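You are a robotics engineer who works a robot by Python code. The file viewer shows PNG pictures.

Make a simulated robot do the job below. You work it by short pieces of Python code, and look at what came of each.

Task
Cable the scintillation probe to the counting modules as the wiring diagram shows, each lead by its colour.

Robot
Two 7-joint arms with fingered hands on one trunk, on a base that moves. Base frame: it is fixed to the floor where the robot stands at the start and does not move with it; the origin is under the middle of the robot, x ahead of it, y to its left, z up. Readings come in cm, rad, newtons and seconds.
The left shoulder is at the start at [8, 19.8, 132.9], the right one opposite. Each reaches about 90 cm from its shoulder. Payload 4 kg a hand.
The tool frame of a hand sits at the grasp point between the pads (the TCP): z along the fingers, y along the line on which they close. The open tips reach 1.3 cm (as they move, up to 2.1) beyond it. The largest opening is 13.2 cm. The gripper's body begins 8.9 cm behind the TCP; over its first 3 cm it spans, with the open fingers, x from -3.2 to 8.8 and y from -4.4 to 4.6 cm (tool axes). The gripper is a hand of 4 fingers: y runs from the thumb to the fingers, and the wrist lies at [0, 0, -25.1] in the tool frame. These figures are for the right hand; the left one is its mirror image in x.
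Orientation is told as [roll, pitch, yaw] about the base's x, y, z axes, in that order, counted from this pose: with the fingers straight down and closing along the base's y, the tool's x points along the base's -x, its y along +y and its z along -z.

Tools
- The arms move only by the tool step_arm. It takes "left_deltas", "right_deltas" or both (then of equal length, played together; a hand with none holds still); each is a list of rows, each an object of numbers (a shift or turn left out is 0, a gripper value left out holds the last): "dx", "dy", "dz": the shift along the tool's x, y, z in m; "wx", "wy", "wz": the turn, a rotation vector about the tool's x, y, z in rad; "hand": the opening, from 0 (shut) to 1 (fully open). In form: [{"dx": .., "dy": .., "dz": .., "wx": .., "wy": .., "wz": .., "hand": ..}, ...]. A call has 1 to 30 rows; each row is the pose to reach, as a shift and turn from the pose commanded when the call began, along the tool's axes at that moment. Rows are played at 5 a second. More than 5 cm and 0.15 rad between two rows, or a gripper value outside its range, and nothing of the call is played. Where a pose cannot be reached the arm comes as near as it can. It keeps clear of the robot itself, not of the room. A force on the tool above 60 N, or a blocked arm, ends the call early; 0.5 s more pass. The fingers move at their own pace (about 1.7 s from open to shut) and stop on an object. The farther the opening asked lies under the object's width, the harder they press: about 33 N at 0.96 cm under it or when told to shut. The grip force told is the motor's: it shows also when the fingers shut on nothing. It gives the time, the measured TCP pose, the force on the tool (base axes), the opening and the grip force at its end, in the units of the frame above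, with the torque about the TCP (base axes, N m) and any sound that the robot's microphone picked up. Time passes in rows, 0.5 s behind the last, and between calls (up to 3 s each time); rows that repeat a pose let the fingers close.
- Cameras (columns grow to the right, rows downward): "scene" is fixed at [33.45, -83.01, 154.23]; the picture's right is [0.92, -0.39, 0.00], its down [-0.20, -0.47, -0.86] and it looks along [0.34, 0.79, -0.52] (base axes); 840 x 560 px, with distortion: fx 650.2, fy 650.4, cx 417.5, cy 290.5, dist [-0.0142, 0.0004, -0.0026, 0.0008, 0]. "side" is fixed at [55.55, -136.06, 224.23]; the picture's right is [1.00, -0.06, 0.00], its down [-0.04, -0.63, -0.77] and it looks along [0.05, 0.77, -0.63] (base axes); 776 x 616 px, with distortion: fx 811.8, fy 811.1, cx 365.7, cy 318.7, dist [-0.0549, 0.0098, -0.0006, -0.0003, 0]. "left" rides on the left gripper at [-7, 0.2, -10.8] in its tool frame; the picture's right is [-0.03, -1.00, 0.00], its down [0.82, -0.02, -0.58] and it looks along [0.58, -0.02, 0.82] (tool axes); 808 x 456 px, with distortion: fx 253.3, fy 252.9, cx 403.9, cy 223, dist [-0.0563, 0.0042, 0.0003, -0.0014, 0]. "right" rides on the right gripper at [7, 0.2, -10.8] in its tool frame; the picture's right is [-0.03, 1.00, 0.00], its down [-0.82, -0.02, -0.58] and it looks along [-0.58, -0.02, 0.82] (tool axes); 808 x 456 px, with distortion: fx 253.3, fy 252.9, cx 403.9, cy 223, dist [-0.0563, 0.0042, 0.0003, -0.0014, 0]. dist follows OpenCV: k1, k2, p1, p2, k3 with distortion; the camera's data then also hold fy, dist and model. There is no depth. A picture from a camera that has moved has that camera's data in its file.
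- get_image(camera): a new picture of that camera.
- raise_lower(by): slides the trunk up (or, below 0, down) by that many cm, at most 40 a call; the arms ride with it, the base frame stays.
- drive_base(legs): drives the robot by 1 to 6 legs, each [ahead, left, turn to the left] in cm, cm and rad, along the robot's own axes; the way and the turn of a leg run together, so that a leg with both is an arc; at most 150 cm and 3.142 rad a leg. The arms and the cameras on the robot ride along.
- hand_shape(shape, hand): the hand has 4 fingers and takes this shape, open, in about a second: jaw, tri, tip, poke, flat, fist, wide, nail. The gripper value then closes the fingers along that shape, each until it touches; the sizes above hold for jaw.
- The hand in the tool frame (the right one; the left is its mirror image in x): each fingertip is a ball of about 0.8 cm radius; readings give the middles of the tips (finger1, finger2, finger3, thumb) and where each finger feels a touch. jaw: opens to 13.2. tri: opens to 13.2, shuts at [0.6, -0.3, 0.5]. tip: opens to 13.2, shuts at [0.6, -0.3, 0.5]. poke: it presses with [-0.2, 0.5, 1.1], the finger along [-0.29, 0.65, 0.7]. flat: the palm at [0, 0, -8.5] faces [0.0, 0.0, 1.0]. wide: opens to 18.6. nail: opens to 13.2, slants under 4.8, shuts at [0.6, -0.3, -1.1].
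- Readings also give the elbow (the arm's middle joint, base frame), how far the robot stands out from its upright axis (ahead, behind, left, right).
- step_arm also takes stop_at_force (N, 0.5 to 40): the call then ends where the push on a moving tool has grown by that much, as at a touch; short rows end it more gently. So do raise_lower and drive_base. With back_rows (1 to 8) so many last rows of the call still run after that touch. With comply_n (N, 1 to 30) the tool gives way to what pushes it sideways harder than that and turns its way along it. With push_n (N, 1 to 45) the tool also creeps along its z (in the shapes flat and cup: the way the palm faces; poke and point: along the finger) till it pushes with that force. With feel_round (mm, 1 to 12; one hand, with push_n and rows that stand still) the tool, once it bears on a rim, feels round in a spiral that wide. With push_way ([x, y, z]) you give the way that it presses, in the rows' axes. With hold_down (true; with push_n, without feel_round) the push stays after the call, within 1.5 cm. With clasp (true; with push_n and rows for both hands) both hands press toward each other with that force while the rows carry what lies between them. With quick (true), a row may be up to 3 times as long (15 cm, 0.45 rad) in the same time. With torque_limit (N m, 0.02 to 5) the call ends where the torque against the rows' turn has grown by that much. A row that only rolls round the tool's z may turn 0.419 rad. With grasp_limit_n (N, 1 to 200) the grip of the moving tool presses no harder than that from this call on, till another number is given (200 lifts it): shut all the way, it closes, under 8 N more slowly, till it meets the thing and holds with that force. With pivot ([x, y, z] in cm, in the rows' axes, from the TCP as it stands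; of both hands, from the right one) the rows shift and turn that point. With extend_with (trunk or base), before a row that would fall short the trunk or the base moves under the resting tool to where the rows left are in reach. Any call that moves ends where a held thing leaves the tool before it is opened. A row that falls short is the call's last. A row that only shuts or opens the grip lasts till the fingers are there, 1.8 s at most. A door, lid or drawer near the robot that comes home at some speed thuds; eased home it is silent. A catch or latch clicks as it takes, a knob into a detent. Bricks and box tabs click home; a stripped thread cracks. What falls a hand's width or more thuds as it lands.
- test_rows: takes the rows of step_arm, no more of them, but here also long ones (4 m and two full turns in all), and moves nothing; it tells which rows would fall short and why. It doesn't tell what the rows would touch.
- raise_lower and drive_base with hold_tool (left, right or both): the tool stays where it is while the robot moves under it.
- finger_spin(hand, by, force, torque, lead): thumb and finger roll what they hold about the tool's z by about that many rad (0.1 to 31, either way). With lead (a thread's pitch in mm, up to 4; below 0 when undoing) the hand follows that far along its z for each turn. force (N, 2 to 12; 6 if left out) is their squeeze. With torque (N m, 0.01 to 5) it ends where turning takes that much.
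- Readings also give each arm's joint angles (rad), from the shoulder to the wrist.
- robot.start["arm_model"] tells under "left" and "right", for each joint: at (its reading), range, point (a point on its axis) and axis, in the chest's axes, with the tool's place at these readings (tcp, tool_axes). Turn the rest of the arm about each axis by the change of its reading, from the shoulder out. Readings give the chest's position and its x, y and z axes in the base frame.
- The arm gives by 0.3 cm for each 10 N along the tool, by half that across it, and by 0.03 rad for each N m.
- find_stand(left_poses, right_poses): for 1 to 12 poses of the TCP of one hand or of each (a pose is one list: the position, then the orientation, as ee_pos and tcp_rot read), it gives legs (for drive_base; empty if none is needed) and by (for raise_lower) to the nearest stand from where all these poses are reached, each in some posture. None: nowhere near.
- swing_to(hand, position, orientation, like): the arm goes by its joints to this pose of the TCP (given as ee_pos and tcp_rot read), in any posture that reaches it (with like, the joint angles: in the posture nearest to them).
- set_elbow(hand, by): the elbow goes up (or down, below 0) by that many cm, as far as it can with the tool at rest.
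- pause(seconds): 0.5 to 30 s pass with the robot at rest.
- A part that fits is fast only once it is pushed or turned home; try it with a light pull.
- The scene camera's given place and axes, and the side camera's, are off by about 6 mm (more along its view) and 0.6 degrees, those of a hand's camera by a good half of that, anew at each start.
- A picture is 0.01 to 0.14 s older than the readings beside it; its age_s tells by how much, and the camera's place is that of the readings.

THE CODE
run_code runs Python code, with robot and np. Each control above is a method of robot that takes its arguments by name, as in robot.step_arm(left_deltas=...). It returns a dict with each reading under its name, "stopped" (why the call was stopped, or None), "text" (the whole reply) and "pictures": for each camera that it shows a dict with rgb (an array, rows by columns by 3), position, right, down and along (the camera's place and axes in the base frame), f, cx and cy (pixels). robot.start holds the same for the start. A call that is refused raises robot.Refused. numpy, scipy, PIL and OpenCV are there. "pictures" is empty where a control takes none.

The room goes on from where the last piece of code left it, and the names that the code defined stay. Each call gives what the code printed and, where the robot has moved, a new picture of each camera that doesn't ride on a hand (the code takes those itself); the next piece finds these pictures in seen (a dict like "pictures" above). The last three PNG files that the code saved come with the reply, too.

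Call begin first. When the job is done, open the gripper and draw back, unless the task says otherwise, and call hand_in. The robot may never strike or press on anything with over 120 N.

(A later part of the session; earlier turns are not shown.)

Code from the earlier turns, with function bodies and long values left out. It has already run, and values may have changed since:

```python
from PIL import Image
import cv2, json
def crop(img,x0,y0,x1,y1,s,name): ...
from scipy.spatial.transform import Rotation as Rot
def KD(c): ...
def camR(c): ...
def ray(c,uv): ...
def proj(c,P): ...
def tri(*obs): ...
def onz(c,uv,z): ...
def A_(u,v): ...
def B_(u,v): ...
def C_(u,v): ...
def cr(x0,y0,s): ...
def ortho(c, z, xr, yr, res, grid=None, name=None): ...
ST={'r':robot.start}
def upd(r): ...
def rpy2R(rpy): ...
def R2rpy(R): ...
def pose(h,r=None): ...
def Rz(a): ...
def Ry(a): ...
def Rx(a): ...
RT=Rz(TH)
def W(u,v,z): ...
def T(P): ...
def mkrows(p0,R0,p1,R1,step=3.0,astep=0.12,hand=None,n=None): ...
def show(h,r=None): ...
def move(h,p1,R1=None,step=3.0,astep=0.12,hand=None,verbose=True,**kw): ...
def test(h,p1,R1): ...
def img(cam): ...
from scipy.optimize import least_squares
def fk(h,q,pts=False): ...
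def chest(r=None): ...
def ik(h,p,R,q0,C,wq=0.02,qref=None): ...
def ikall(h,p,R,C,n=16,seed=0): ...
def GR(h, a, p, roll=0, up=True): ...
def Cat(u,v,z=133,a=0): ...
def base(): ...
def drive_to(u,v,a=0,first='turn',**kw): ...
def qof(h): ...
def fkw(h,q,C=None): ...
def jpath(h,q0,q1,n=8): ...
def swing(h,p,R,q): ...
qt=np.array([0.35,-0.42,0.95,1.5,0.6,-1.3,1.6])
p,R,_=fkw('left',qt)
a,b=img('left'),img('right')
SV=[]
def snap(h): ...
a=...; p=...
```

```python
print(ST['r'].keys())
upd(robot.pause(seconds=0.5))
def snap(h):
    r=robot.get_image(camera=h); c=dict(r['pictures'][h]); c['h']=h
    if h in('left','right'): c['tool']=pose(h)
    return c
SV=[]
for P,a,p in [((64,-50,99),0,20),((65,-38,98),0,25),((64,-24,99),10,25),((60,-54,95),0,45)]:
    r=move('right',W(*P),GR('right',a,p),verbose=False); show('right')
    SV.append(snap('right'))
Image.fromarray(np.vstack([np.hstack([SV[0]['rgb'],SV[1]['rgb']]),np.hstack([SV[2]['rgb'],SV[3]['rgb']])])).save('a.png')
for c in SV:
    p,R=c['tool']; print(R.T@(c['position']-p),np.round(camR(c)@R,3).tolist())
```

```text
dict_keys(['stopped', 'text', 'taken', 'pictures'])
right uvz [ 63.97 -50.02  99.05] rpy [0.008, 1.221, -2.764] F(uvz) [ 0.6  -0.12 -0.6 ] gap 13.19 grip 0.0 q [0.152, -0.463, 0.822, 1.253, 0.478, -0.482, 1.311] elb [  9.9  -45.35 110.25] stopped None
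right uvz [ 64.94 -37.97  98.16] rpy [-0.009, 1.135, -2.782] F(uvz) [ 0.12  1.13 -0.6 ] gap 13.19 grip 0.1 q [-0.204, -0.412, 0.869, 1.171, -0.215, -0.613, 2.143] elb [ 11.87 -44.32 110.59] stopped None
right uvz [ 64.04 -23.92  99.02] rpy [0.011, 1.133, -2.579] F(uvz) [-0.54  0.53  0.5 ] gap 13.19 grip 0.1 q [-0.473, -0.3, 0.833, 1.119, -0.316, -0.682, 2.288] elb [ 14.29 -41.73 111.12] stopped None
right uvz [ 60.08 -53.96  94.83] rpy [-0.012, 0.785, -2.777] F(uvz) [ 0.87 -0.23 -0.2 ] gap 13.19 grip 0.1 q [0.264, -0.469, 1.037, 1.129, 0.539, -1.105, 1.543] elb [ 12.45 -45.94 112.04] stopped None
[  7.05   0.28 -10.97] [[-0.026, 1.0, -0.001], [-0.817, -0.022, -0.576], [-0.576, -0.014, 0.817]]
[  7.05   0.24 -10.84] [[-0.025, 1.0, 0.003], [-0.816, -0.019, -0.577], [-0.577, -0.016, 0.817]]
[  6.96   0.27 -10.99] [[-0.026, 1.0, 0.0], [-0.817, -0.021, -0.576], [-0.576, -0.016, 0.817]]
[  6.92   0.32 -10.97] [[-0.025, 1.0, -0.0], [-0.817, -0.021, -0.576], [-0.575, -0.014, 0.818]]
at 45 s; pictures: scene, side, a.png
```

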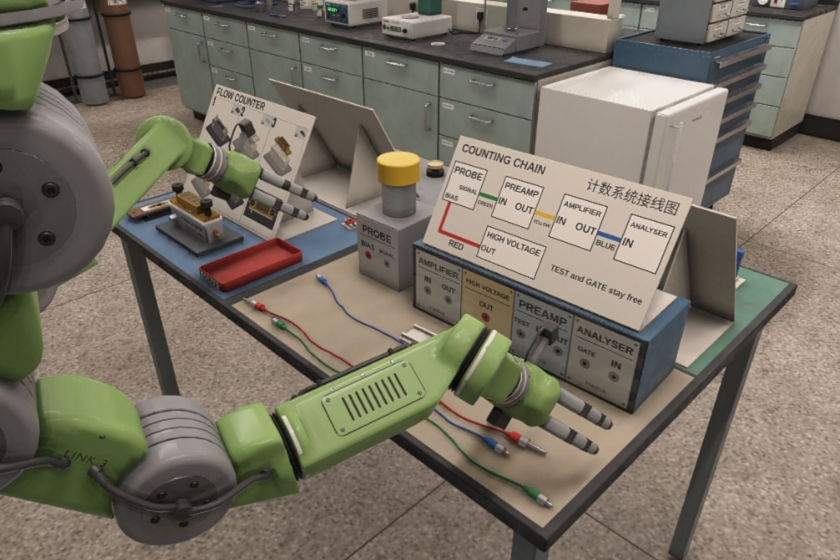

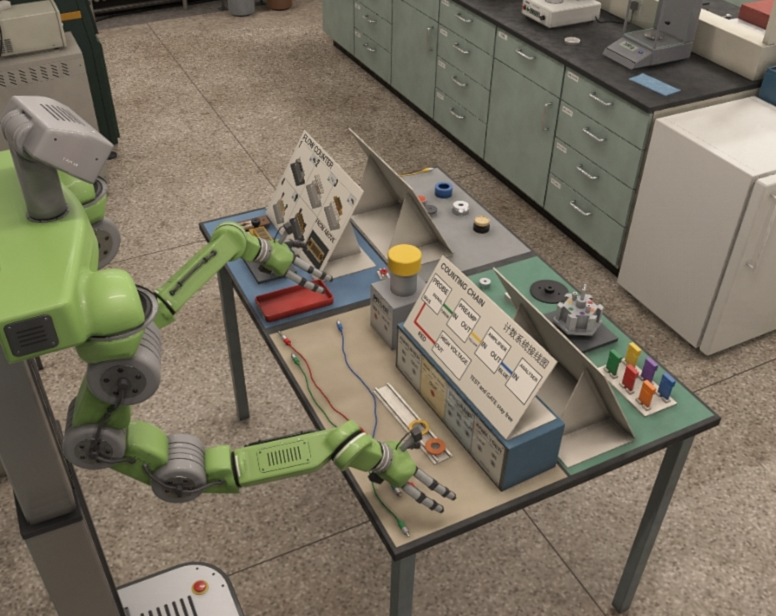

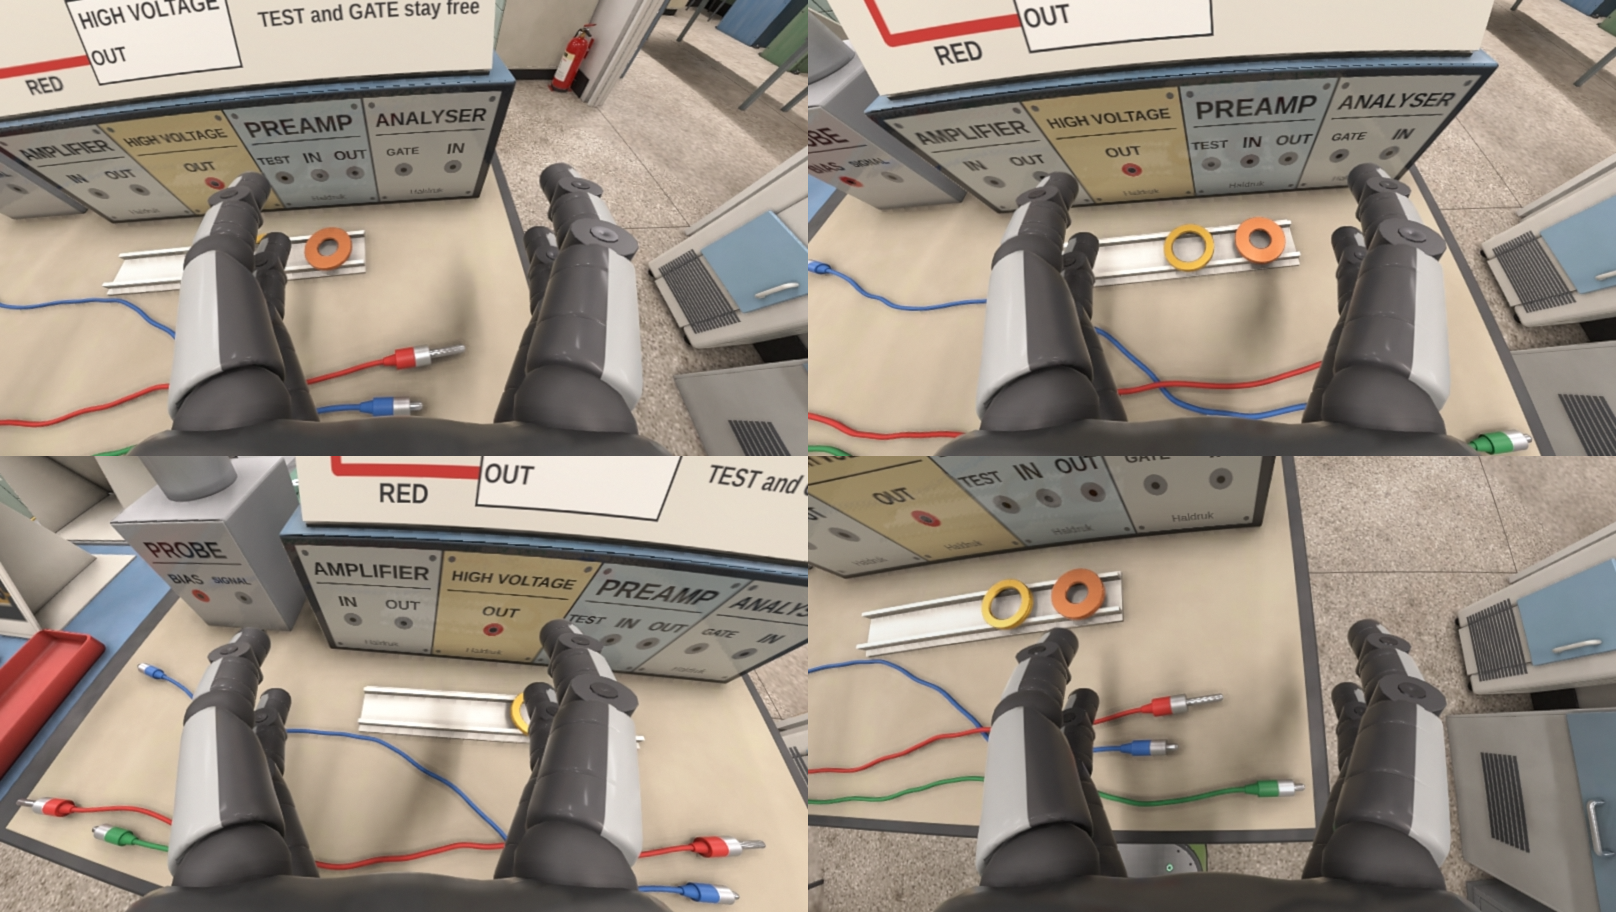

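```python
r=move('right',W(56,-58,104),GR('right',0,30),verbose=False); show('right')
for P,a,p in [((64,2,99),0,25),((65,-14,98),0,25),((64,-28,99),-10,25),((57,6,95),0,45)]:
    r=move('left',W(*P),GR('left',a,p),verbose=False); show('left')
    SV.append(snap('left'))
Image.fromarray(np.vstack([np.hstack([SV[4]['rgb'],SV[5]['rgb']]),np.hstack([SV[6]['rgb'],SV[7]['rgb']])])).save('a.png')
SK={}
for k,obs in {'hv':[(1,(1131-808,170)),(2,(493,630-456)),(3,(926-808,519-456))],'preout':[(0,(355,173)),(1,(1288-808,158)),(3,(1093-808,492-456))],
 'prein':[(0,(320,176)),(1,(1250-808,161)),(3,(1048-808,498-456))],'test':[(0,(285,178)),(1,(1211-808,163)),(3,(1006-808,505-456))],
 'gate':[(0,(404,170)),(1,(1339-808,156)),(3,(1155-808,485-456))],'anin':[(0,(453,167)),(1,(1389-808,152)),(3,(1221-808,479-456))],
 'ampin':[(0,(99,193)),(1,(994-808,182)),(2,(353,620-456))],'ampout':[(0,(140,190)),(2,(403,623-456))],'bias':[(1,(851-808,181)),(2,(201,596-456))],'sig':[(1,(892-808,176)),(2,(243,598-456))]}.items():
    P,e=tri(*[(SV[i],uv) for i,uv in obs]); SK[k]=P; print(k,T(P),e)
```

```text
right uvz [ 55.99 -57.96 103.96] rpy [0.007, 1.049, -2.758] F(uvz) [-0.04 -0.09 -0.9 ] gap 13.19 grip 0.1 q [0.466, -0.71, 1.089, 1.442, 0.806, -1.044, 1.25] elb [  6.56 -44.13 112.55] stopped None
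left uvz [64.14  2.06 98.97] rpy [0.012, -1.135, 0.362] F(uvz) [-0.17  0.39  0.5 ] gap 13.19 grip 0.0 q [0.223, -0.469, 0.929, 1.18, 0.552, -0.635, 1.299] elb [ 11.1   -4.6  111.05] stopped None
left uvz [ 64.87 -14.02  98.05] rpy [-0.009, -1.133, 0.378] F(uvz) [ 0.47 -0.18 -0.8 ] gap 13.19 grip 0.1 q [-0.243, -0.415, 0.906, 1.122, -0.281, -0.614, 2.218] elb [ 12.58  -6.4  110.94] stopped None
left uvz [ 63.95 -27.97  99.11] rpy [0.011, -1.133, 0.19] F(uvz) [-0.46 -0.36  0.5 ] gap 13.19 grip 0.1 q [-0.508, -0.288, 0.857, 1.07, -0.379, -0.7, 2.372] elb [ 14.58  -8.84 111.16] stopped None
left uvz [57.25  6.03 94.7 ] rpy [-0.014, -0.787, 0.377] F(uvz) [ 0.17 -0.39  0.4 ] gap 13.19 grip 0.0 q [0.36, -0.564, 1.093, 1.154, 0.625, -1.119, 1.429] elb [ 10.66  -4.43 112.6 ] stopped None
hv [ 73.96 -30.58  91.67] [0.09, 0.06, 0.05]
preout [ 74.9  -45.1   91.59] [0.13, 0.05, 0.09]
prein [ 74.61 -41.53  91.61] [0.17, 0.05, 0.13]
test [ 74.5  -37.9   91.54] [0.15, 0.08, 0.1]
gate [ 75.08 -50.01  91.63] [0.14, 0.04, 0.13]
anin [ 75.45 -55.05  91.62] [0.16, 0.07, 0.1]
ampin [ 73.45 -17.08  91.35] [0.09, 0.12, 0.04]
ampout [ 73.76 -22.08  91.31] [0.06, 0.06]
bias [74.62  1.08 91.37] [0.0, 0.0]
sig [74.94 -4.14 91.36] [0.03, 0.03]
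at 55 s; pictures: scene, side, a.png
```

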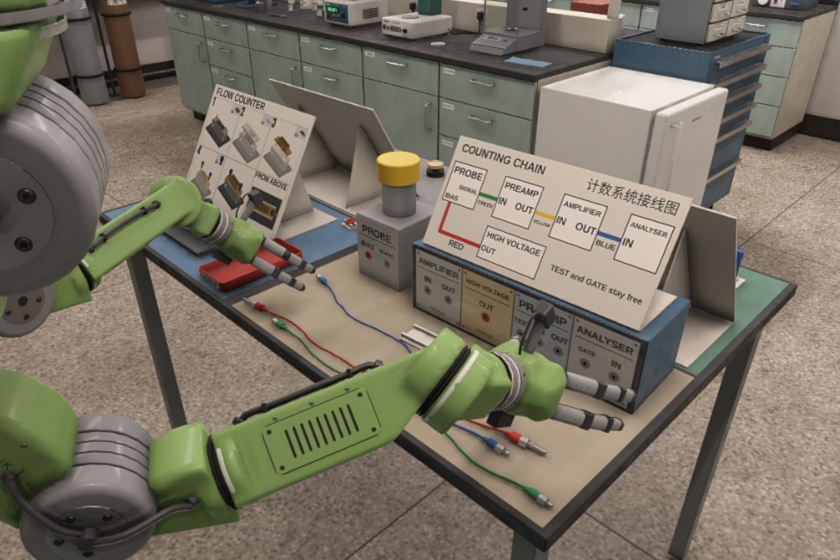

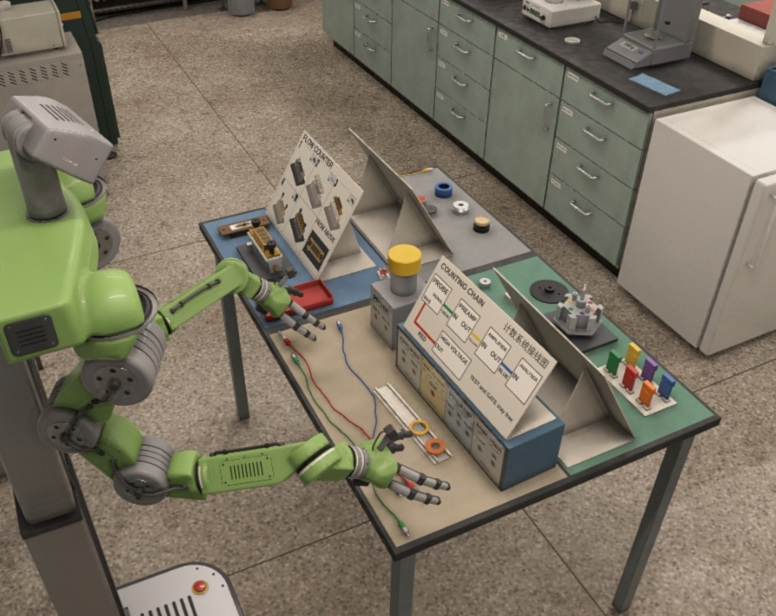

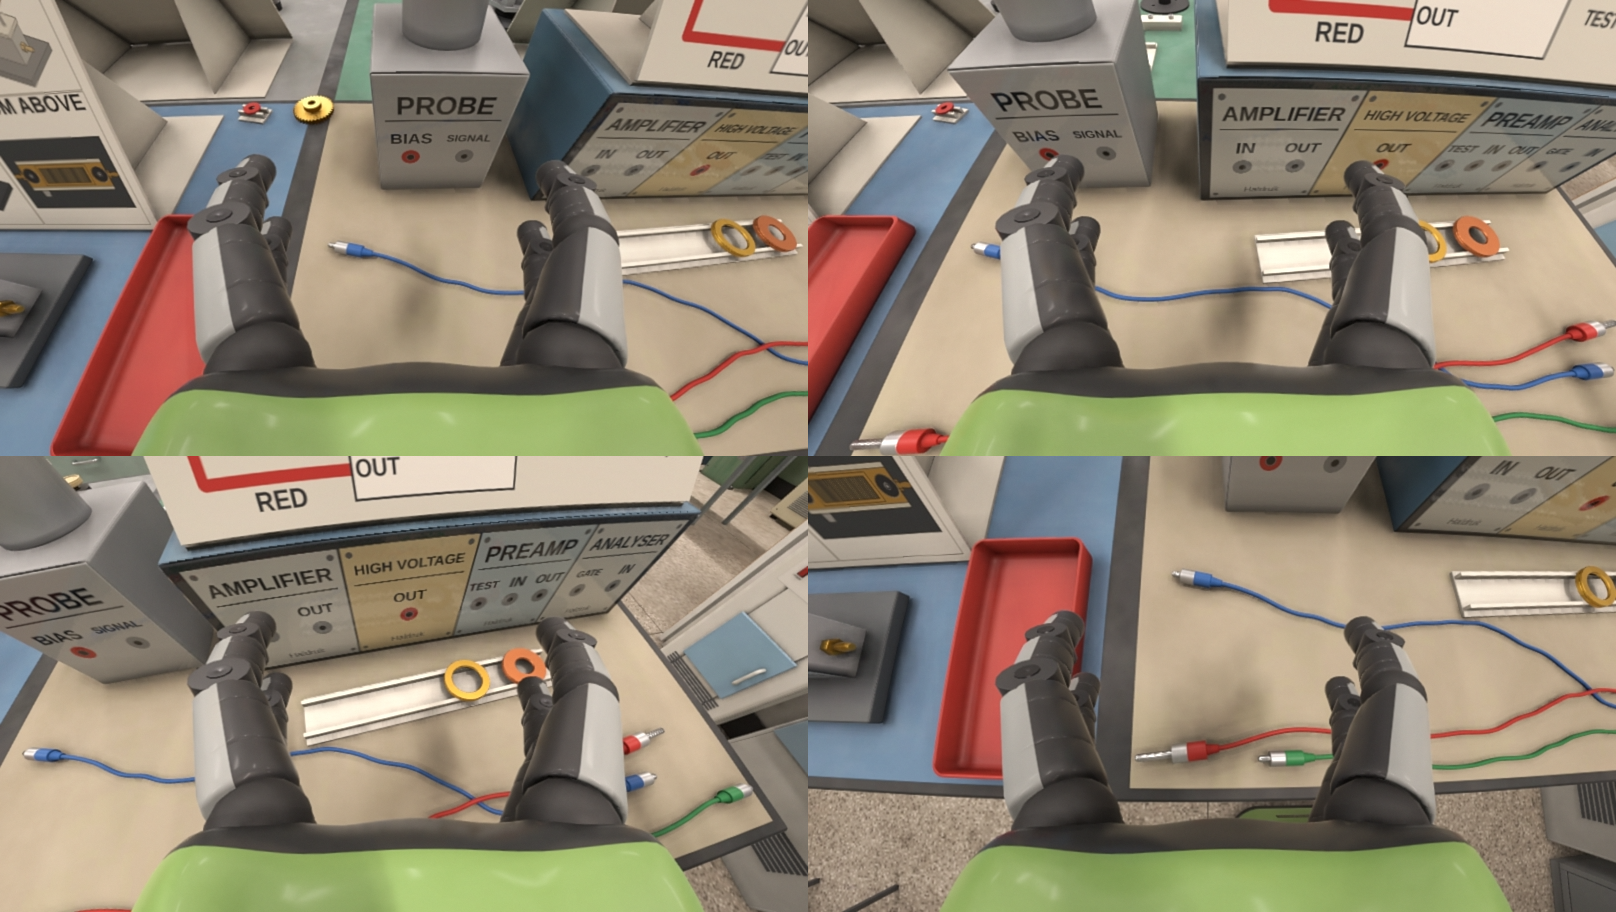

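```python
def projv(c,P):
    q=(P-c['position'])@camR(c).T
    K,D=KD(c); x=q[...,0]/q[...,2]; y=q[...,1]/q[...,2]; r2=x*x+y*y
    f=1+D[0]*r2+D[1]*r2*r2
    xd=x*f+2*D[2]*x*y+D[3]*(r2+2*x*x); yd=y*f+D[2]*(r2+2*y*y)+2*D[3]*x*y
    return np.stack([K[0,0]*xd+K[0,2],K[1,1]*yd+K[1,2]],-1)
def rect(c,O,ex,ey,w,h,res):
    xs=np.arange(-w/2,w/2+1e-6,res); ys=np.arange(-h/2,h/2+1e-6,res); X,Y=np.meshgrid(xs,ys)
    uv=projv(c,O+X[...,None]*ex+Y[...,None]*ey).astype('f4')
    return cv2.remap(c['rgb'],uv[...,0],uv[...,1],cv2.INTER_CUBIC)
PA=3.0
def pax(a=None):
    R=RT@Rz(np.radians(PA if a is None else a)); return R[:,0],-R[:,1],-R[:,2]   # normal(in), right, down
from scipy import ndimage as ndi
def findring(c,P,rad=0.8,w=4.0,res=0.04,srch=0.9):
    n,ex,ey=pax(); im=rect(c,P,ex,ey,w,w,res)
    g=ndi.gaussian_filter(im.astype(float),(1.5,1.5,0))
    N=im.shape[0]; c0=(N-1)/2; th=np.linspace(0,2*np.pi,48,endpoint=False)
    best=(-1,0,0,0)
    def sc(x,y,r):
        o=[]
        for rr in (r-0.09,r+0.09):
            o.append(np.stack([ndi.map_coordinates(g[...,k],[c0+(y+rr*np.sin(th))/res,c0+(x+rr*np.cos(th))/res],order=1) for k in range(3)],-1))
        d=np.sort((o[1]-o[0])[:,1:].mean(1)); return d[4:-12].mean()
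    for x in np.arange(-srch,srch+.01,0.1):
        for y in np.arange(-srch,srch+.01,0.1):
            s=sc(x,y,rad)
            if s>best[0]: best=(s,x,y,rad)
    from scipy.optimize import minimize
    o=minimize(lambda v:-sc(*v),best[1:],method='Nelder-Mead',options=dict(xatol=0.003,fatol=0.01,initial_simplex=np.array(best[1:])+np.r_[np.zeros((1,3)),np.eye(3)*0.05]))
    x,y,r=o.x; cv2.circle(im,(int(round((c0+x/res)*16)),int(round((c0+y/res)*16))),int(r/res*16),(0,255,0),1,cv2.LINE_AA,4)
    return projv(c,P+x*ex+y*ey),-o.fun,r,im
names=['bias','sig','ampin','ampout','hv','test','prein','preout','gate','anin']
OB={};rows=[]
for i,c in enumerate(SV):
    row=[]
    for k in names:
        uv=projv(c,SK[k])
        if 8<uv[0]<800 and 6<uv[1]<450:
            u,s,r,im=findring(c,SK[k]); OB[i,k]=(u,s,r); cv2.putText(im,'%.0f %.2f'%(s,r),(2,10),0,.35,(255,255,0),1)
        else: im=np.zeros((101,101,3),'u1')
        row.append(im)
    rows.append(np.hstack(row))
Image.fromarray(cv2.resize(np.vstack(rows),None,fx=1.4,fy=1.4)).save('a.png')
```

```text
at 55 s; pictures: a.png
```

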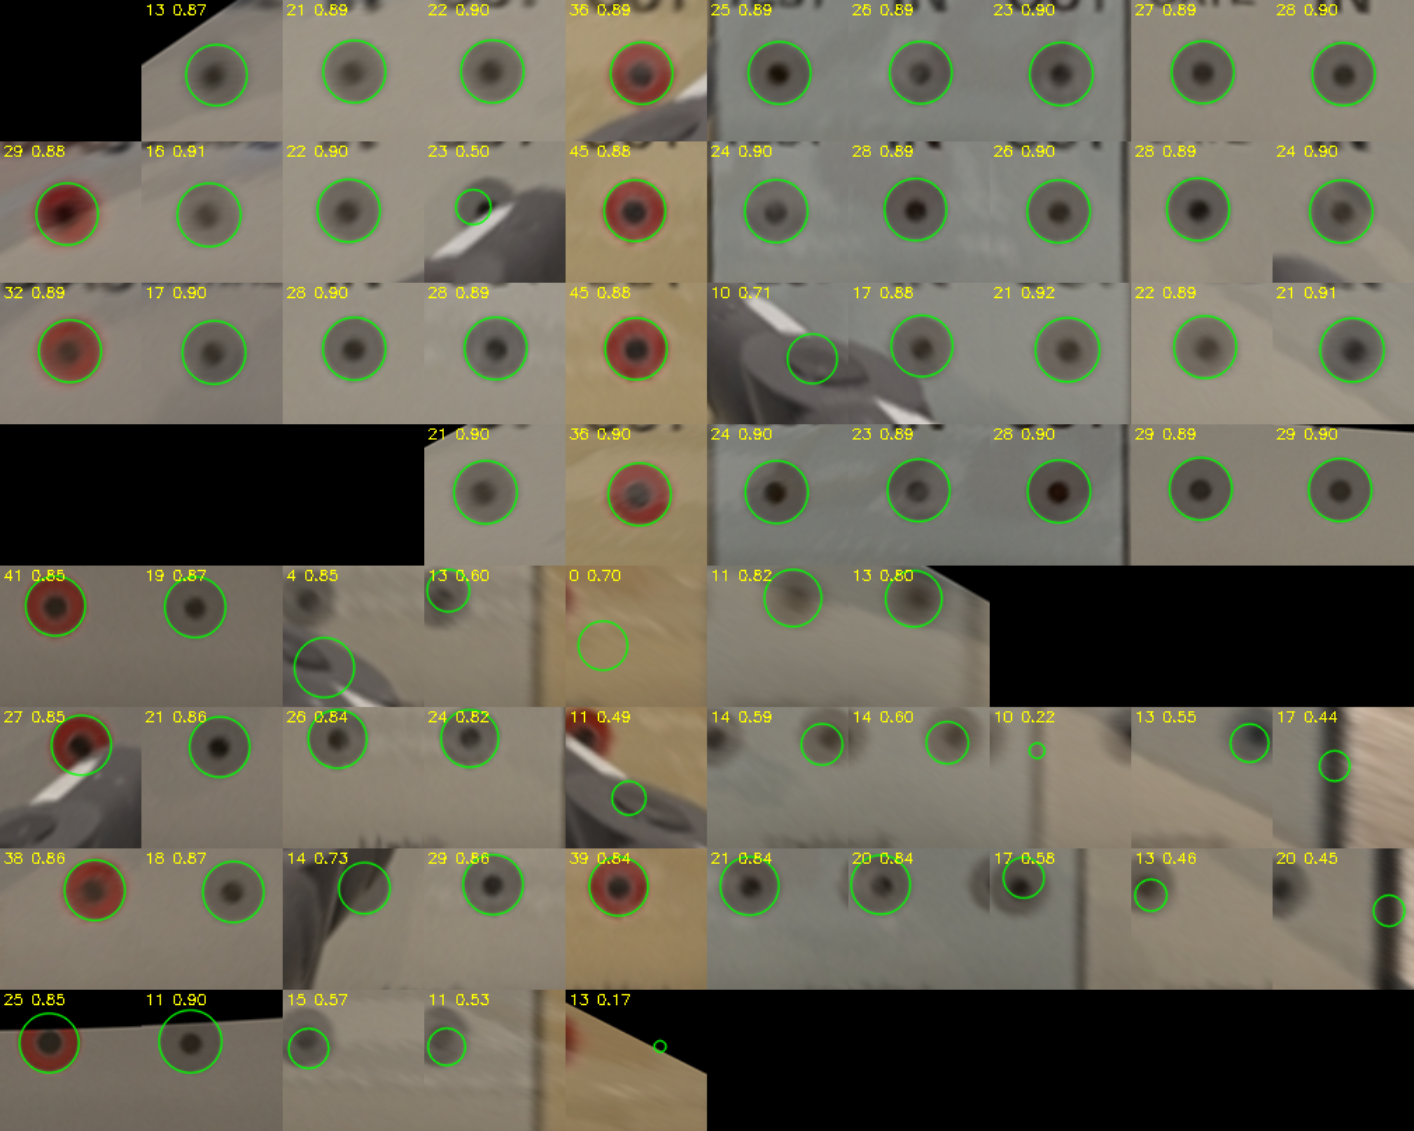

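```python
good={}
for (i,k),(u,s,r) in OB.items():
    if i<4 and (i,k) not in[(1,'ampout'),(2,'test')]: good[i,k]=u
rows=[]
for i in range(4,8):
    c=SV[i];row=[]
    for k in names:
        P=SK[k]+W(1.1,0,0.0)
        uv=projv(c,P)
        if 8<uv[0]<800 and 3<uv[1]<450:
            u,s,r,im=findring(c,P,0.88); OB[i,k]=(u,s,r); cv2.putText(im,'%.0f %.2f'%(s,r),(2,10),0,.35,(255,255,0),1)
        else: im=np.zeros((101,101,3),'u1'); OB.pop((i,k),None)
        row.append(im)
    rows.append(np.hstack(row))
Image.fromarray(cv2.resize(np.vstack(rows),None,fx=1.4,fy=1.4)).save('a.png')
# camera in tool frame (nominal), mean over pictures
NOM={}
for h in ['left','right']:
    cs=[c for c in SV if c['h']==h]
    t=np.mean([c['tool'][1].T@(c['position']-c['tool'][0]) for c in cs],0)
    Rm=Rot.from_matrix([c['tool'][1].T@camR(c).T for c in cs]).mean().as_matrix()
    NOM[h]=(t,Rm); print(h,t,np.round(Rm.T,4))
def toolcam(c,t,Rm):
    d=dict(c); d['position']=t; d['right'],d['down'],d['along']=Rm.T; return d
def tipoverlay(c,tips,t,Rm,box=(200,130,620,300),s=3):
    d=toolcam(c,t,Rm); x0,y0,x1,y1=box
    im=cv2.resize(c['rgb'][y0:y1,x0:x1],None,fx=s,fy=s,interpolation=cv2.INTER_CUBIC)
    for P in tips:
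        P=np.array(P,float); v=(P-t)/np.linalg.norm(P-t); a=np.cross(v,[0,1,0]);a/=np.linalg.norm(a);b=np.cross(v,a)
        th=np.linspace(0,2*np.pi,40)[:,None]; uv=projv(d,P+0.8*(np.cos(th)*a+np.sin(th)*b))
        cv2.polylines(im,[np.round(((uv-[x0,y0]+.5)*s-.5)*16).astype('i4')],True,(0,255,0),1,cv2.LINE_AA,4)
    return im
tips=[[1.8,7.42,.5],[-1.8,7.42,.5],[-1.8,-7.42,.5],[1.8,-7.42,.5]]
Image.fromarray(np.vstack([tipoverlay(SV[3],tips,*NOM['right']),tipoverlay(SV[4],tips,*NOM['left'])])).save('b.png')
```

```text
left [ -7.08   0.26 -10.81] [[-0.02 -1.   -0.  ]
 [ 0.82 -0.02 -0.58]
 [ 0.58 -0.01  0.82]]
right [  7.     0.28 -10.95] [[-0.03  1.    0.  ]
 [-0.82 -0.02 -0.58]
 [-0.58 -0.02  0.82]]
at 55 s; pictures: a.png, b.png
```

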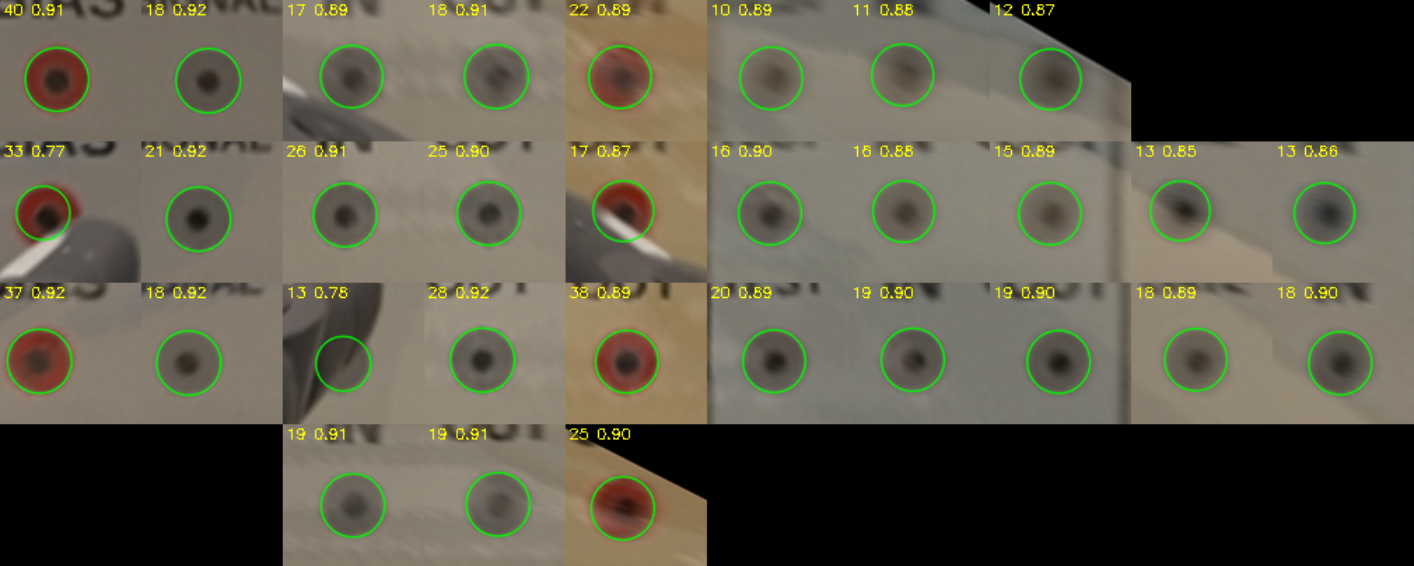

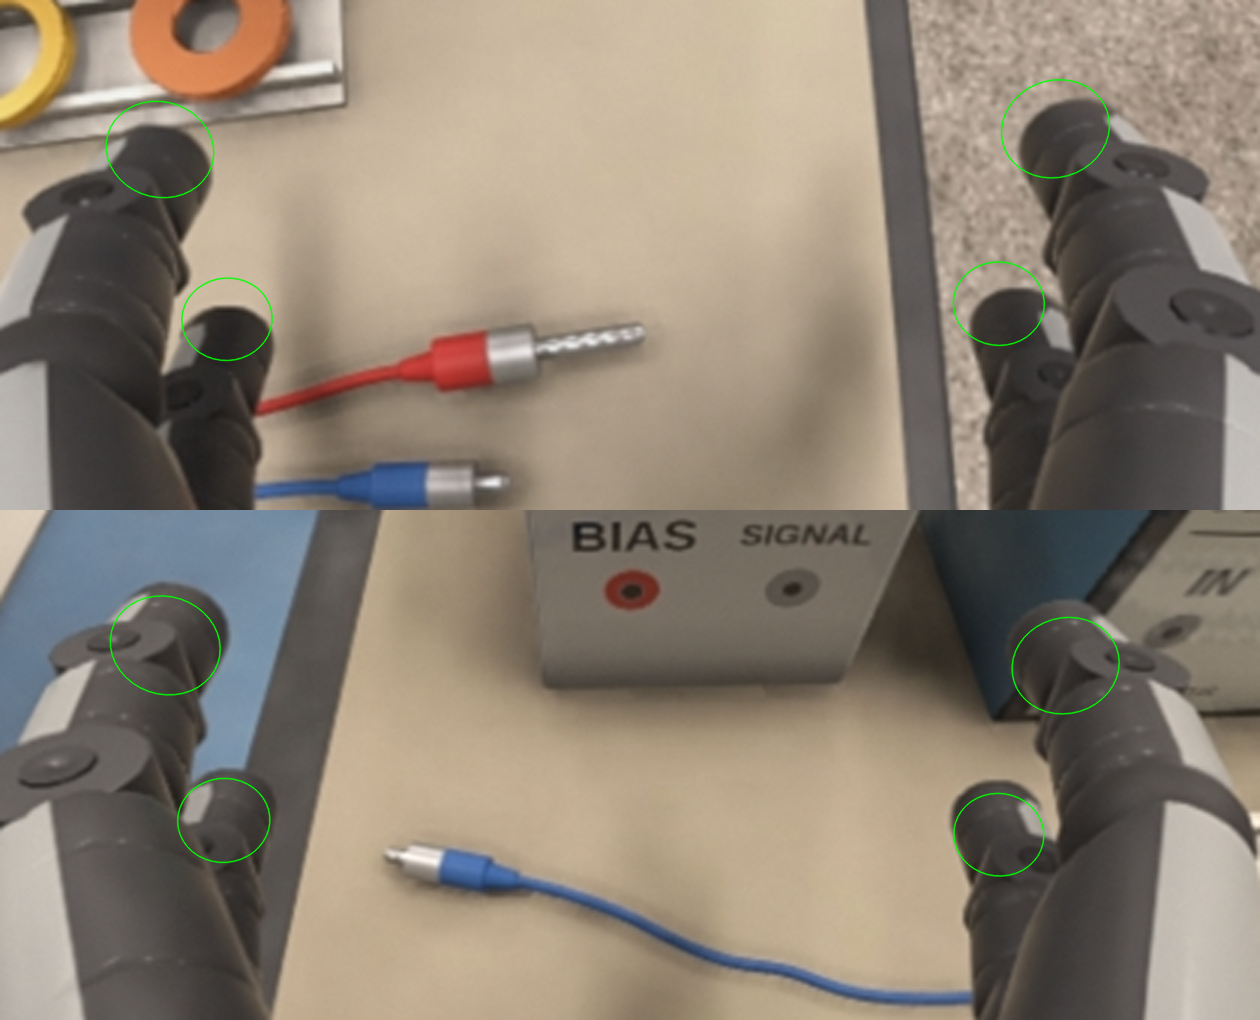

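```python
for i in range(4,8):
    for k in names:
        if (i,k) in OB and (i,k) not in [(5,'bias'),(5,'hv'),(6,'ampin')] and OB[i,k][1]>=13: good[i,k]=OB[i,k][0]
for P,a,p,ro in [((62,-8,101),-30,15,0),((64,-16,102),0,15,35),((64,-10,102),0,15,-35)]:
    r=move('left',W(*P),GR('left',a,p,ro),verbose=False); show('left')
    SV.append(snap('left'))
r=move('left',W(58,12,106),GR('left',10,30),verbose=False); show('left')
for P,a,p,ro in [((64,-46,102),0,15,35),((64,-36,102),0,15,-35),((62,-30,101),35,15,0)]:
    r=move('right',W(*P),GR('right',a,p,ro),verbose=False); show('right')
    SV.append(snap('right'))
rows=[]
for i in range(8,14):
    c=SV[i];row=[]
    for k in names:
        P=SK[k]+(W(1.1,0,0.0) if c['h']=='left' else 0)
        uv=projv(c,P)
        if 8<uv[0]<800 and 6<uv[1]<450:
            u,s,r,im=findring(c,P,0.88); OB[i,k]=(u,s,r); cv2.putText(im,'%.0f %.2f'%(s,r),(2,10),0,.35,(255,255,0),1)
        else: im=np.zeros((101,101,3),'u1'); OB.pop((i,k),None)
        row.append(im)
    rows.append(np.hstack(row))
Image.fromarray(cv2.resize(np.vstack(rows),None,fx=1.4,fy=1.4)).save('a.png')
```

```text
left uvz [ 61.97  -8.17 100.9 ] rpy [0.037, -1.307, -0.182] F(uvz) [ 0.24 -0.2   0.1 ] gap 13.19 grip 0.0 q [0.279, -0.405, 0.801, 1.213, 1.44, -0.979, 0.548] elb [ 11.33  -4.89 110.04] stopped None
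left uvz [ 63.86 -15.85 102.14] rpy [1.206, -0.913, -0.762] F(uvz) [-0.83 -0.21  0.  ] gap 13.19 grip 0.1 q [-0.415, -0.374, 0.771, 1.222, -0.927, -0.717, 2.293] elb [ 11.47  -6.94 109.92] stopped None
left uvz [ 64.09 -10.18 101.91] rpy [-1.229, -0.915, 1.518] F(uvz) [ 0.55 -1.07 -0.2 ] gap 13.19 grip 0.0 q [-0.026, -0.506, 0.85, 1.243, 0.571, -0.291, 1.763] elb [  9.3   -5.68 110.12] stopped None
left uvz [ 57.97  12.01 106.09] rpy [0.005, -1.04, 0.547] F(uvz) [ 0.63 -0.03  0.2 ] gap 13.19 grip 0.1 q [0.45, -0.618, 1.108, 1.396, 0.579, -1.037, 1.513] elb [  9.43  -5.01 112.72] stopped None
right uvz [ 64.03 -46.07 102.02] rpy [-1.22, 0.913, 2.368] F(uvz) [ 0.02 -0.22  0.  ] gap 13.19 grip 0.1 q [0.147, -0.503, 0.864, 1.232, 0.997, -0.429, 1.391] elb [  9.49 -45.04 110.47] stopped None
right uvz [ 63.97 -36.1  101.91] rpy [1.212, 0.912, -1.636] F(uvz) [ 0.46  0.9  -0.2 ] gap 13.19 grip 0.2 q [-0.38, -0.429, 0.848, 1.173, -0.96, -0.668, 2.302] elb [ 10.94 -43.7  110.34] stopped None
right uvz [ 61.97 -30.03 100.84] rpy [-0.004, 1.314, -2.17] F(uvz) [-0.55 -0.32  0.1 ] gap 13.19 grip 0.0 q [-0.031, -0.473, 0.949, 1.087, 1.316, -0.723, 0.55] elb [ 11.26 -44.56 111.39] stopped None
at 72 s; pictures: scene, side, a.png
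```

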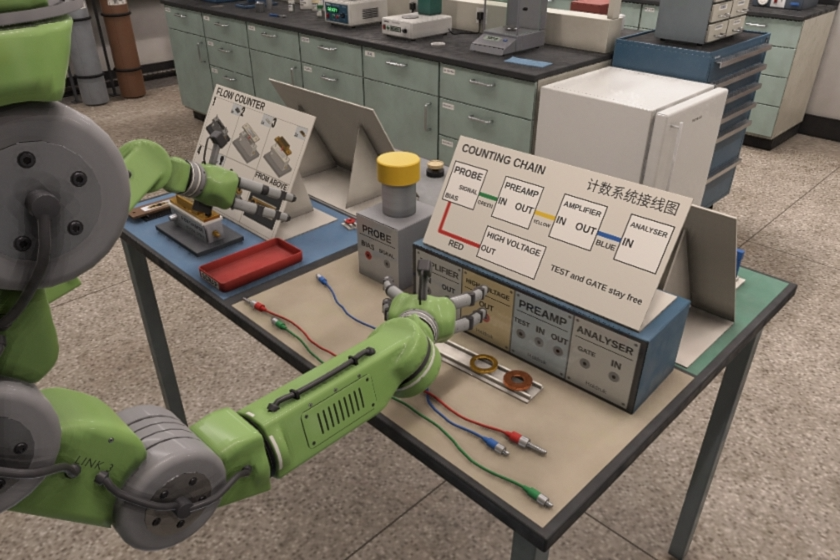

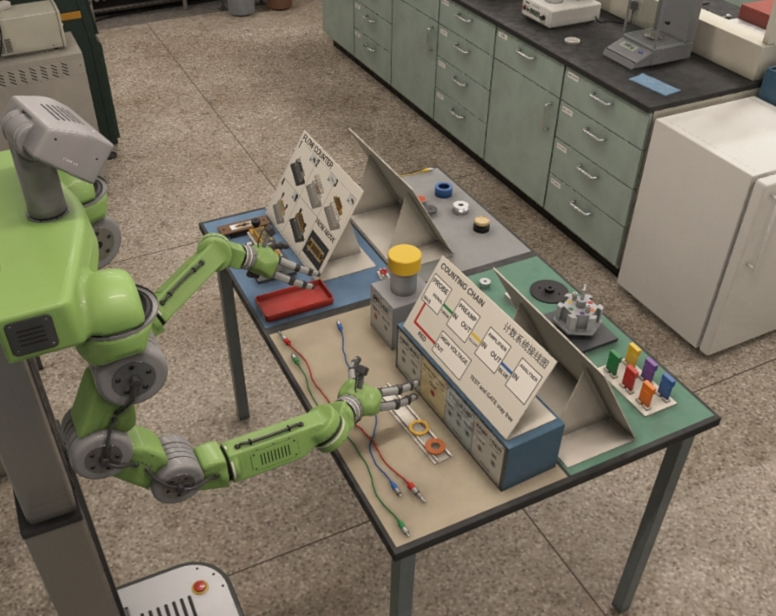

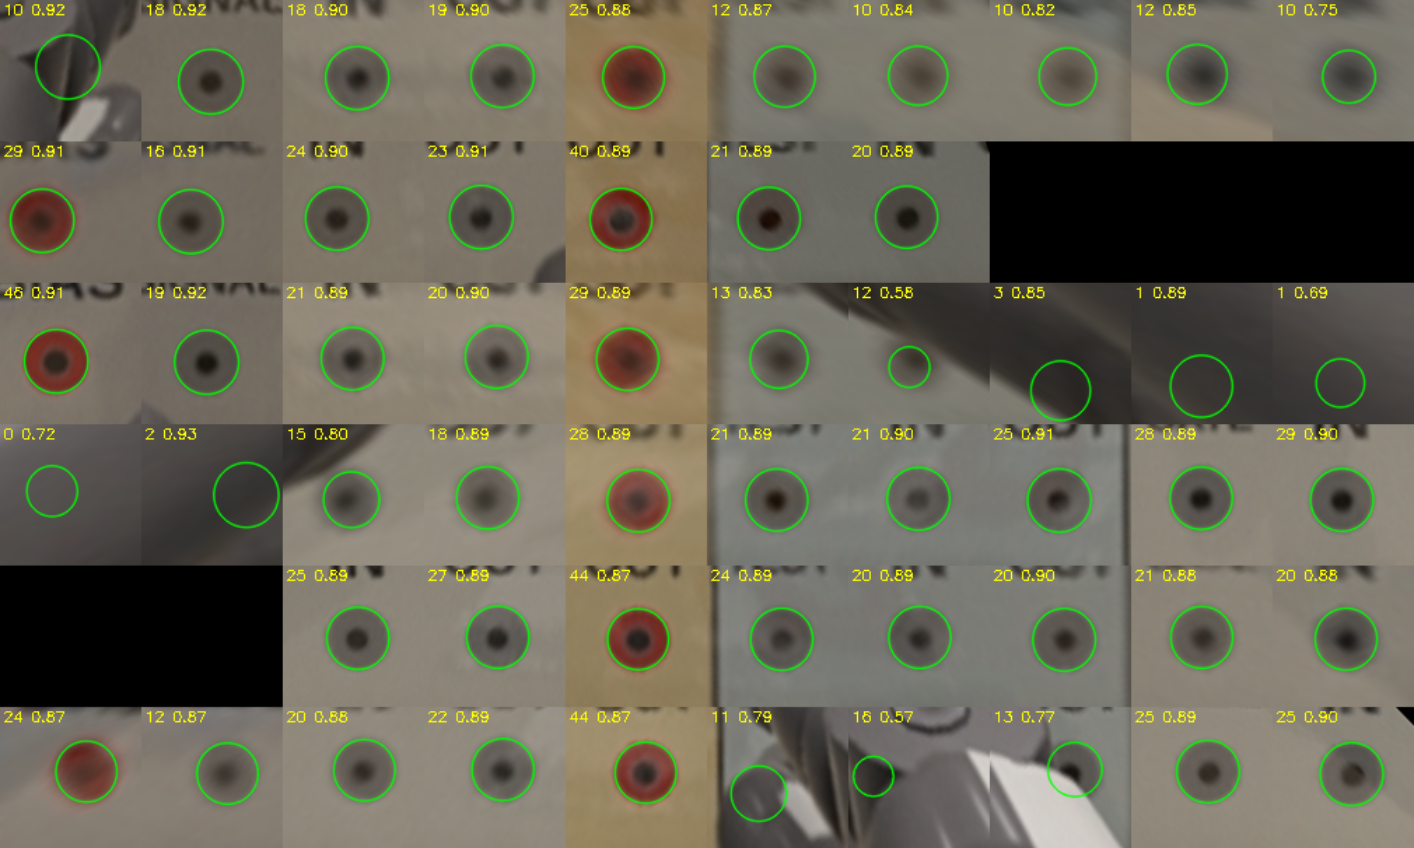

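```python
for i in range(8,14):
    for k in names:
        if (i,k) in OB and OB[i,k][1]>=16 and abs(OB[i,k][2]-0.9)<0.04: good[i,k]=OB[i,k][0]
tp=cr(200,130,3)
TIPOBS={'right':[([1.8,-7.42,.5],tp(158,173)),([-1.8,-7.42,.5],tp(227,347)),([1.8,7.42,.5],tp(1072,148)),([-1.8,7.42,.5],tp(1017,330))],
        'left':[([-1.8,7.42,.5],tp(173,122)),([1.8,7.42,.5],tp(227,300)),([-1.8,-7.42,.5],tp(1061,138)),([1.8,-7.42,.5],tp(996,311))]}
def corrcam(c,e,n=None):
    # e: shift (camera axes, cm) and rotvec (camera axes)
    d=dict(c); Rc=camR(c).T
    if n is not None: e=e+n
    d['position']=c['position']+Rc@e[:3]; R2=Rc@Rot.from_rotvec(e[3:]).as_matrix()
    d['right'],d['down'],d['along']=R2.T; return d
def bundle(usetips):
    N=len(SV)
    def un(x): return {'left':x[:6],'right':x[6:12]},dict(zip(names,x[12:42].reshape(10,3))),x[42:].reshape(N,6)
    def f(x):
        E,S,Nz=un(x); res=[]
        cs=[corrcam(c,E[c['h']],Nz[i]) for i,c in enumerate(SV)]
        for (i,k),u in good.items(): res+=list((projv(cs[i],S[k])-u)/0.3)
        if usetips:
            for h in TIPOBS:
                d=corrcam(toolcam(SV[0],*NOM[h]),E[h])
                for P,u in TIPOBS[h]: res+=list((projv(d,np.array(P))-u)/1.5)
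        for h in E: res+=list(E[h]/[.4,.4,.4,.008,.008,.008])
        res+=list((Nz/[.04,.04,.04,.0015,.0015,.0015]).ravel())
        return np.array(res)
    x0=np.r_[np.zeros(12),np.array([SK[k] for k in names]).ravel(),np.zeros(6*N)]
    s=least_squares(f,x0,loss='soft_l1',x_scale='jac'); E,S,Nz=un(s.x)
    cov=np.linalg.inv(s.jac.T@s.jac); sd_=np.sqrt(np.diag(cov))
    print('rms px',np.sqrt(np.mean(s.fun[:2*len(good)]**2))*.3,'noise',Nz.std(0)*[1,1,1,100,100,100])
    for h in E: print(h,E[h][:3],np.degrees(E[h][3:]))
    print('sd',sd_[:12]*np.tile([1,1,1,57,57,57],2),sd_[12:15])
    for k in names: print(k,T(S[k]))
    if usetips: print('tips',s.fun[2*len(good):2*len(good)+16]*1.5)
    return E,S
E0,S0_=bundle(False); E1,S1=bundle(True)
```

```text
rms px 0.07209269000164382 noise [0.02 0.02 0.05 0.08 0.04 0.05]
left [-0.01  0.14 -0.31] [-0.1   0.1   0.22]
right [ 0.11 -0.48  0.27] [ 0.06 -0.51  0.06]
sd [0.07 0.1  0.07 0.14 0.1  0.08 0.07 0.08 0.06 0.12 0.1  0.08] [0.09 0.09 0.08]
bias [75.13  1.43 91.57]
sig [75.39 -3.97 91.56]
ampin [ 73.95 -16.85  91.56]
ampout [ 74.23 -21.86  91.56]
hv [ 74.7  -30.36  91.55]
test [ 75.11 -37.78  91.55]
prein [ 75.3  -41.38  91.56]
preout [ 75.51 -44.99  91.54]
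gate [ 75.81 -49.91  91.52]
anin [ 76.1  -54.94  91.5 ]
rms px 0.07286775455718408 noise [0.02 0.02 0.06 0.08 0.04 0.05]
left [-0.04  0.23 -0.23] [-0.03  0.12  0.2 ]
right [ 0.02 -0.44  0.33] [ 0.07 -0.48  0.05]
sd [0.05 0.06 0.05 0.13 0.1  0.08 0.04 0.05 0.05 0.12 0.1  0.08] [0.07 0.06 0.07]
bias [75.08  1.44 91.52]
sig [75.34 -3.95 91.51]
ampin [ 73.91 -16.81  91.51]
ampout [ 74.19 -21.81  91.51]
hv [ 74.66 -30.3   91.51]
test [ 75.07 -37.71  91.51]
prein [ 75.26 -41.31  91.53]
preout [ 75.48 -44.91  91.5 ]
gate [ 75.77 -49.83  91.48]
anin [ 76.06 -54.86  91.47]
tips [-0.66  0.5  -0.44 -1.15  0.08  1.29 -1.39 -0.77  0.49  1.02  1.24 -0.56 -1.75  1.45 -1.33 -0.38]
at 72 s; pictures: none, as the robot has not moved
```

```python
EC={h:(E0[h]+E1[h])/2 for h in E0}; SK={k:(S0_[k]+S1[k])/2 for k in names}; PA=3.2
for k in names: SK[k][2]=91.53
SVr=SV; SVc=[corrcam(c,EC[c['h']]) for c in SV]
def snap(h):
    r=robot.get_image(camera=h); c=dict(r['pictures'][h]); c['h']=h
    if h in('left','right'): c=corrcam(c,EC[h]); c['tool']=pose(h)
    return c
def top(c,u,v,z,w,h,res,grid=1):
    im=rect(c,W(u,v,z),-RT[:,1],-RT[:,0],w,h,res).copy()
    if grid:
        for gv in np.arange(np.ceil((v-w/2)/grid)*grid,v+w/2,grid):
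            j=int(round((v+w/2-gv)/res)); cv2.line(im,(j,0),(j,8),(255,0,255),1); cv2.putText(im,'%g'%gv,(j-8,20),0,.35,(255,0,255),1)
            for gu in np.arange(np.ceil((u-h/2)/grid)*grid,u+h/2,grid):
                i=int(round((u+h/2-gu)/res)); cv2.circle(im,(j,i),1,(0,255,255),-1)
        for gu in np.arange(np.ceil((u-h/2)/grid)*grid,u+h/2,grid):
            i=int(round((u+h/2-gu)/res)); cv2.line(im,(0,i),(8,i),(255,0,255),1); cv2.putText(im,'%g'%gu,(10,i+4),0,.35,(255,0,255),1)
    return im
# table height from blue left plug & cable: compare views
def height(cs,u,v,w,h,zs):
    for z in zs:
        ims=[top(c,u,v,z,w,h,0.05,0).astype(float) for c in cs]
        ch=[ (i[...,2]-i[...,0]) for i in ims]; ch=[x-np.median(x) for x in ch]
        print(z,round(float(np.corrcoef(ch[0].ravel(),ch[1].ravel())[0,1]),3),end=' | ')
    print()
height([SVc[7],SVc[2]],67,7,6,4,np.arange(86,88,.2).round(1))
height([SVc[7],SVc[6]],67,7,6,4,np.arange(86,88,.2).round(1))
height([SVc[4],SVc[7]],66,1,6,4,np.arange(86,88,.2).round(1))
height([SVc[3],SVc[2]],56.5,-48,4,2.5,np.arange(86,88,.2).round(1))
Image.fromarray(top(SVc[3],56,-54,87.1,20,14,0.018)).save('a.png')
Image.fromarray(top(SVc[7],59,5,87.1,18,22,0.022)).save('b.png')
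```

```text
86.0 0.538 | 86.2 0.675 | 86.4 0.802 | 86.6 0.895 | 86.8 0.928 | 87.0 0.893 | 87.2 0.796 | 87.4 0.655 | 87.6 0.494 | 87.8 0.32 | 
86.0 0.529 | 86.2 0.662 | 86.4 0.782 | 86.6 0.87 | 86.8 0.9 | 87.0 0.867 | 87.2 0.786 | 87.4 0.664 | 87.6 0.508 | 87.8 0.337 | 
86.0 0.859 | 86.2 0.934 | 86.4 0.98 | 86.6 0.991 | 86.8 0.965 | 87.0 0.905 | 87.2 0.812 | 87.4 0.7 | 87.6 0.579 | 87.8 0.459 | 
86.0 0.629 | 86.2 0.704 | 86.4 0.784 | 86.6 0.852 | 86.8 0.905 | 87.0 0.937 | 87.2 0.928 | 87.4 0.856 | 87.6 0.759 | 87.8 0.664 |
at 72 s; pictures: a.png, b.png
```

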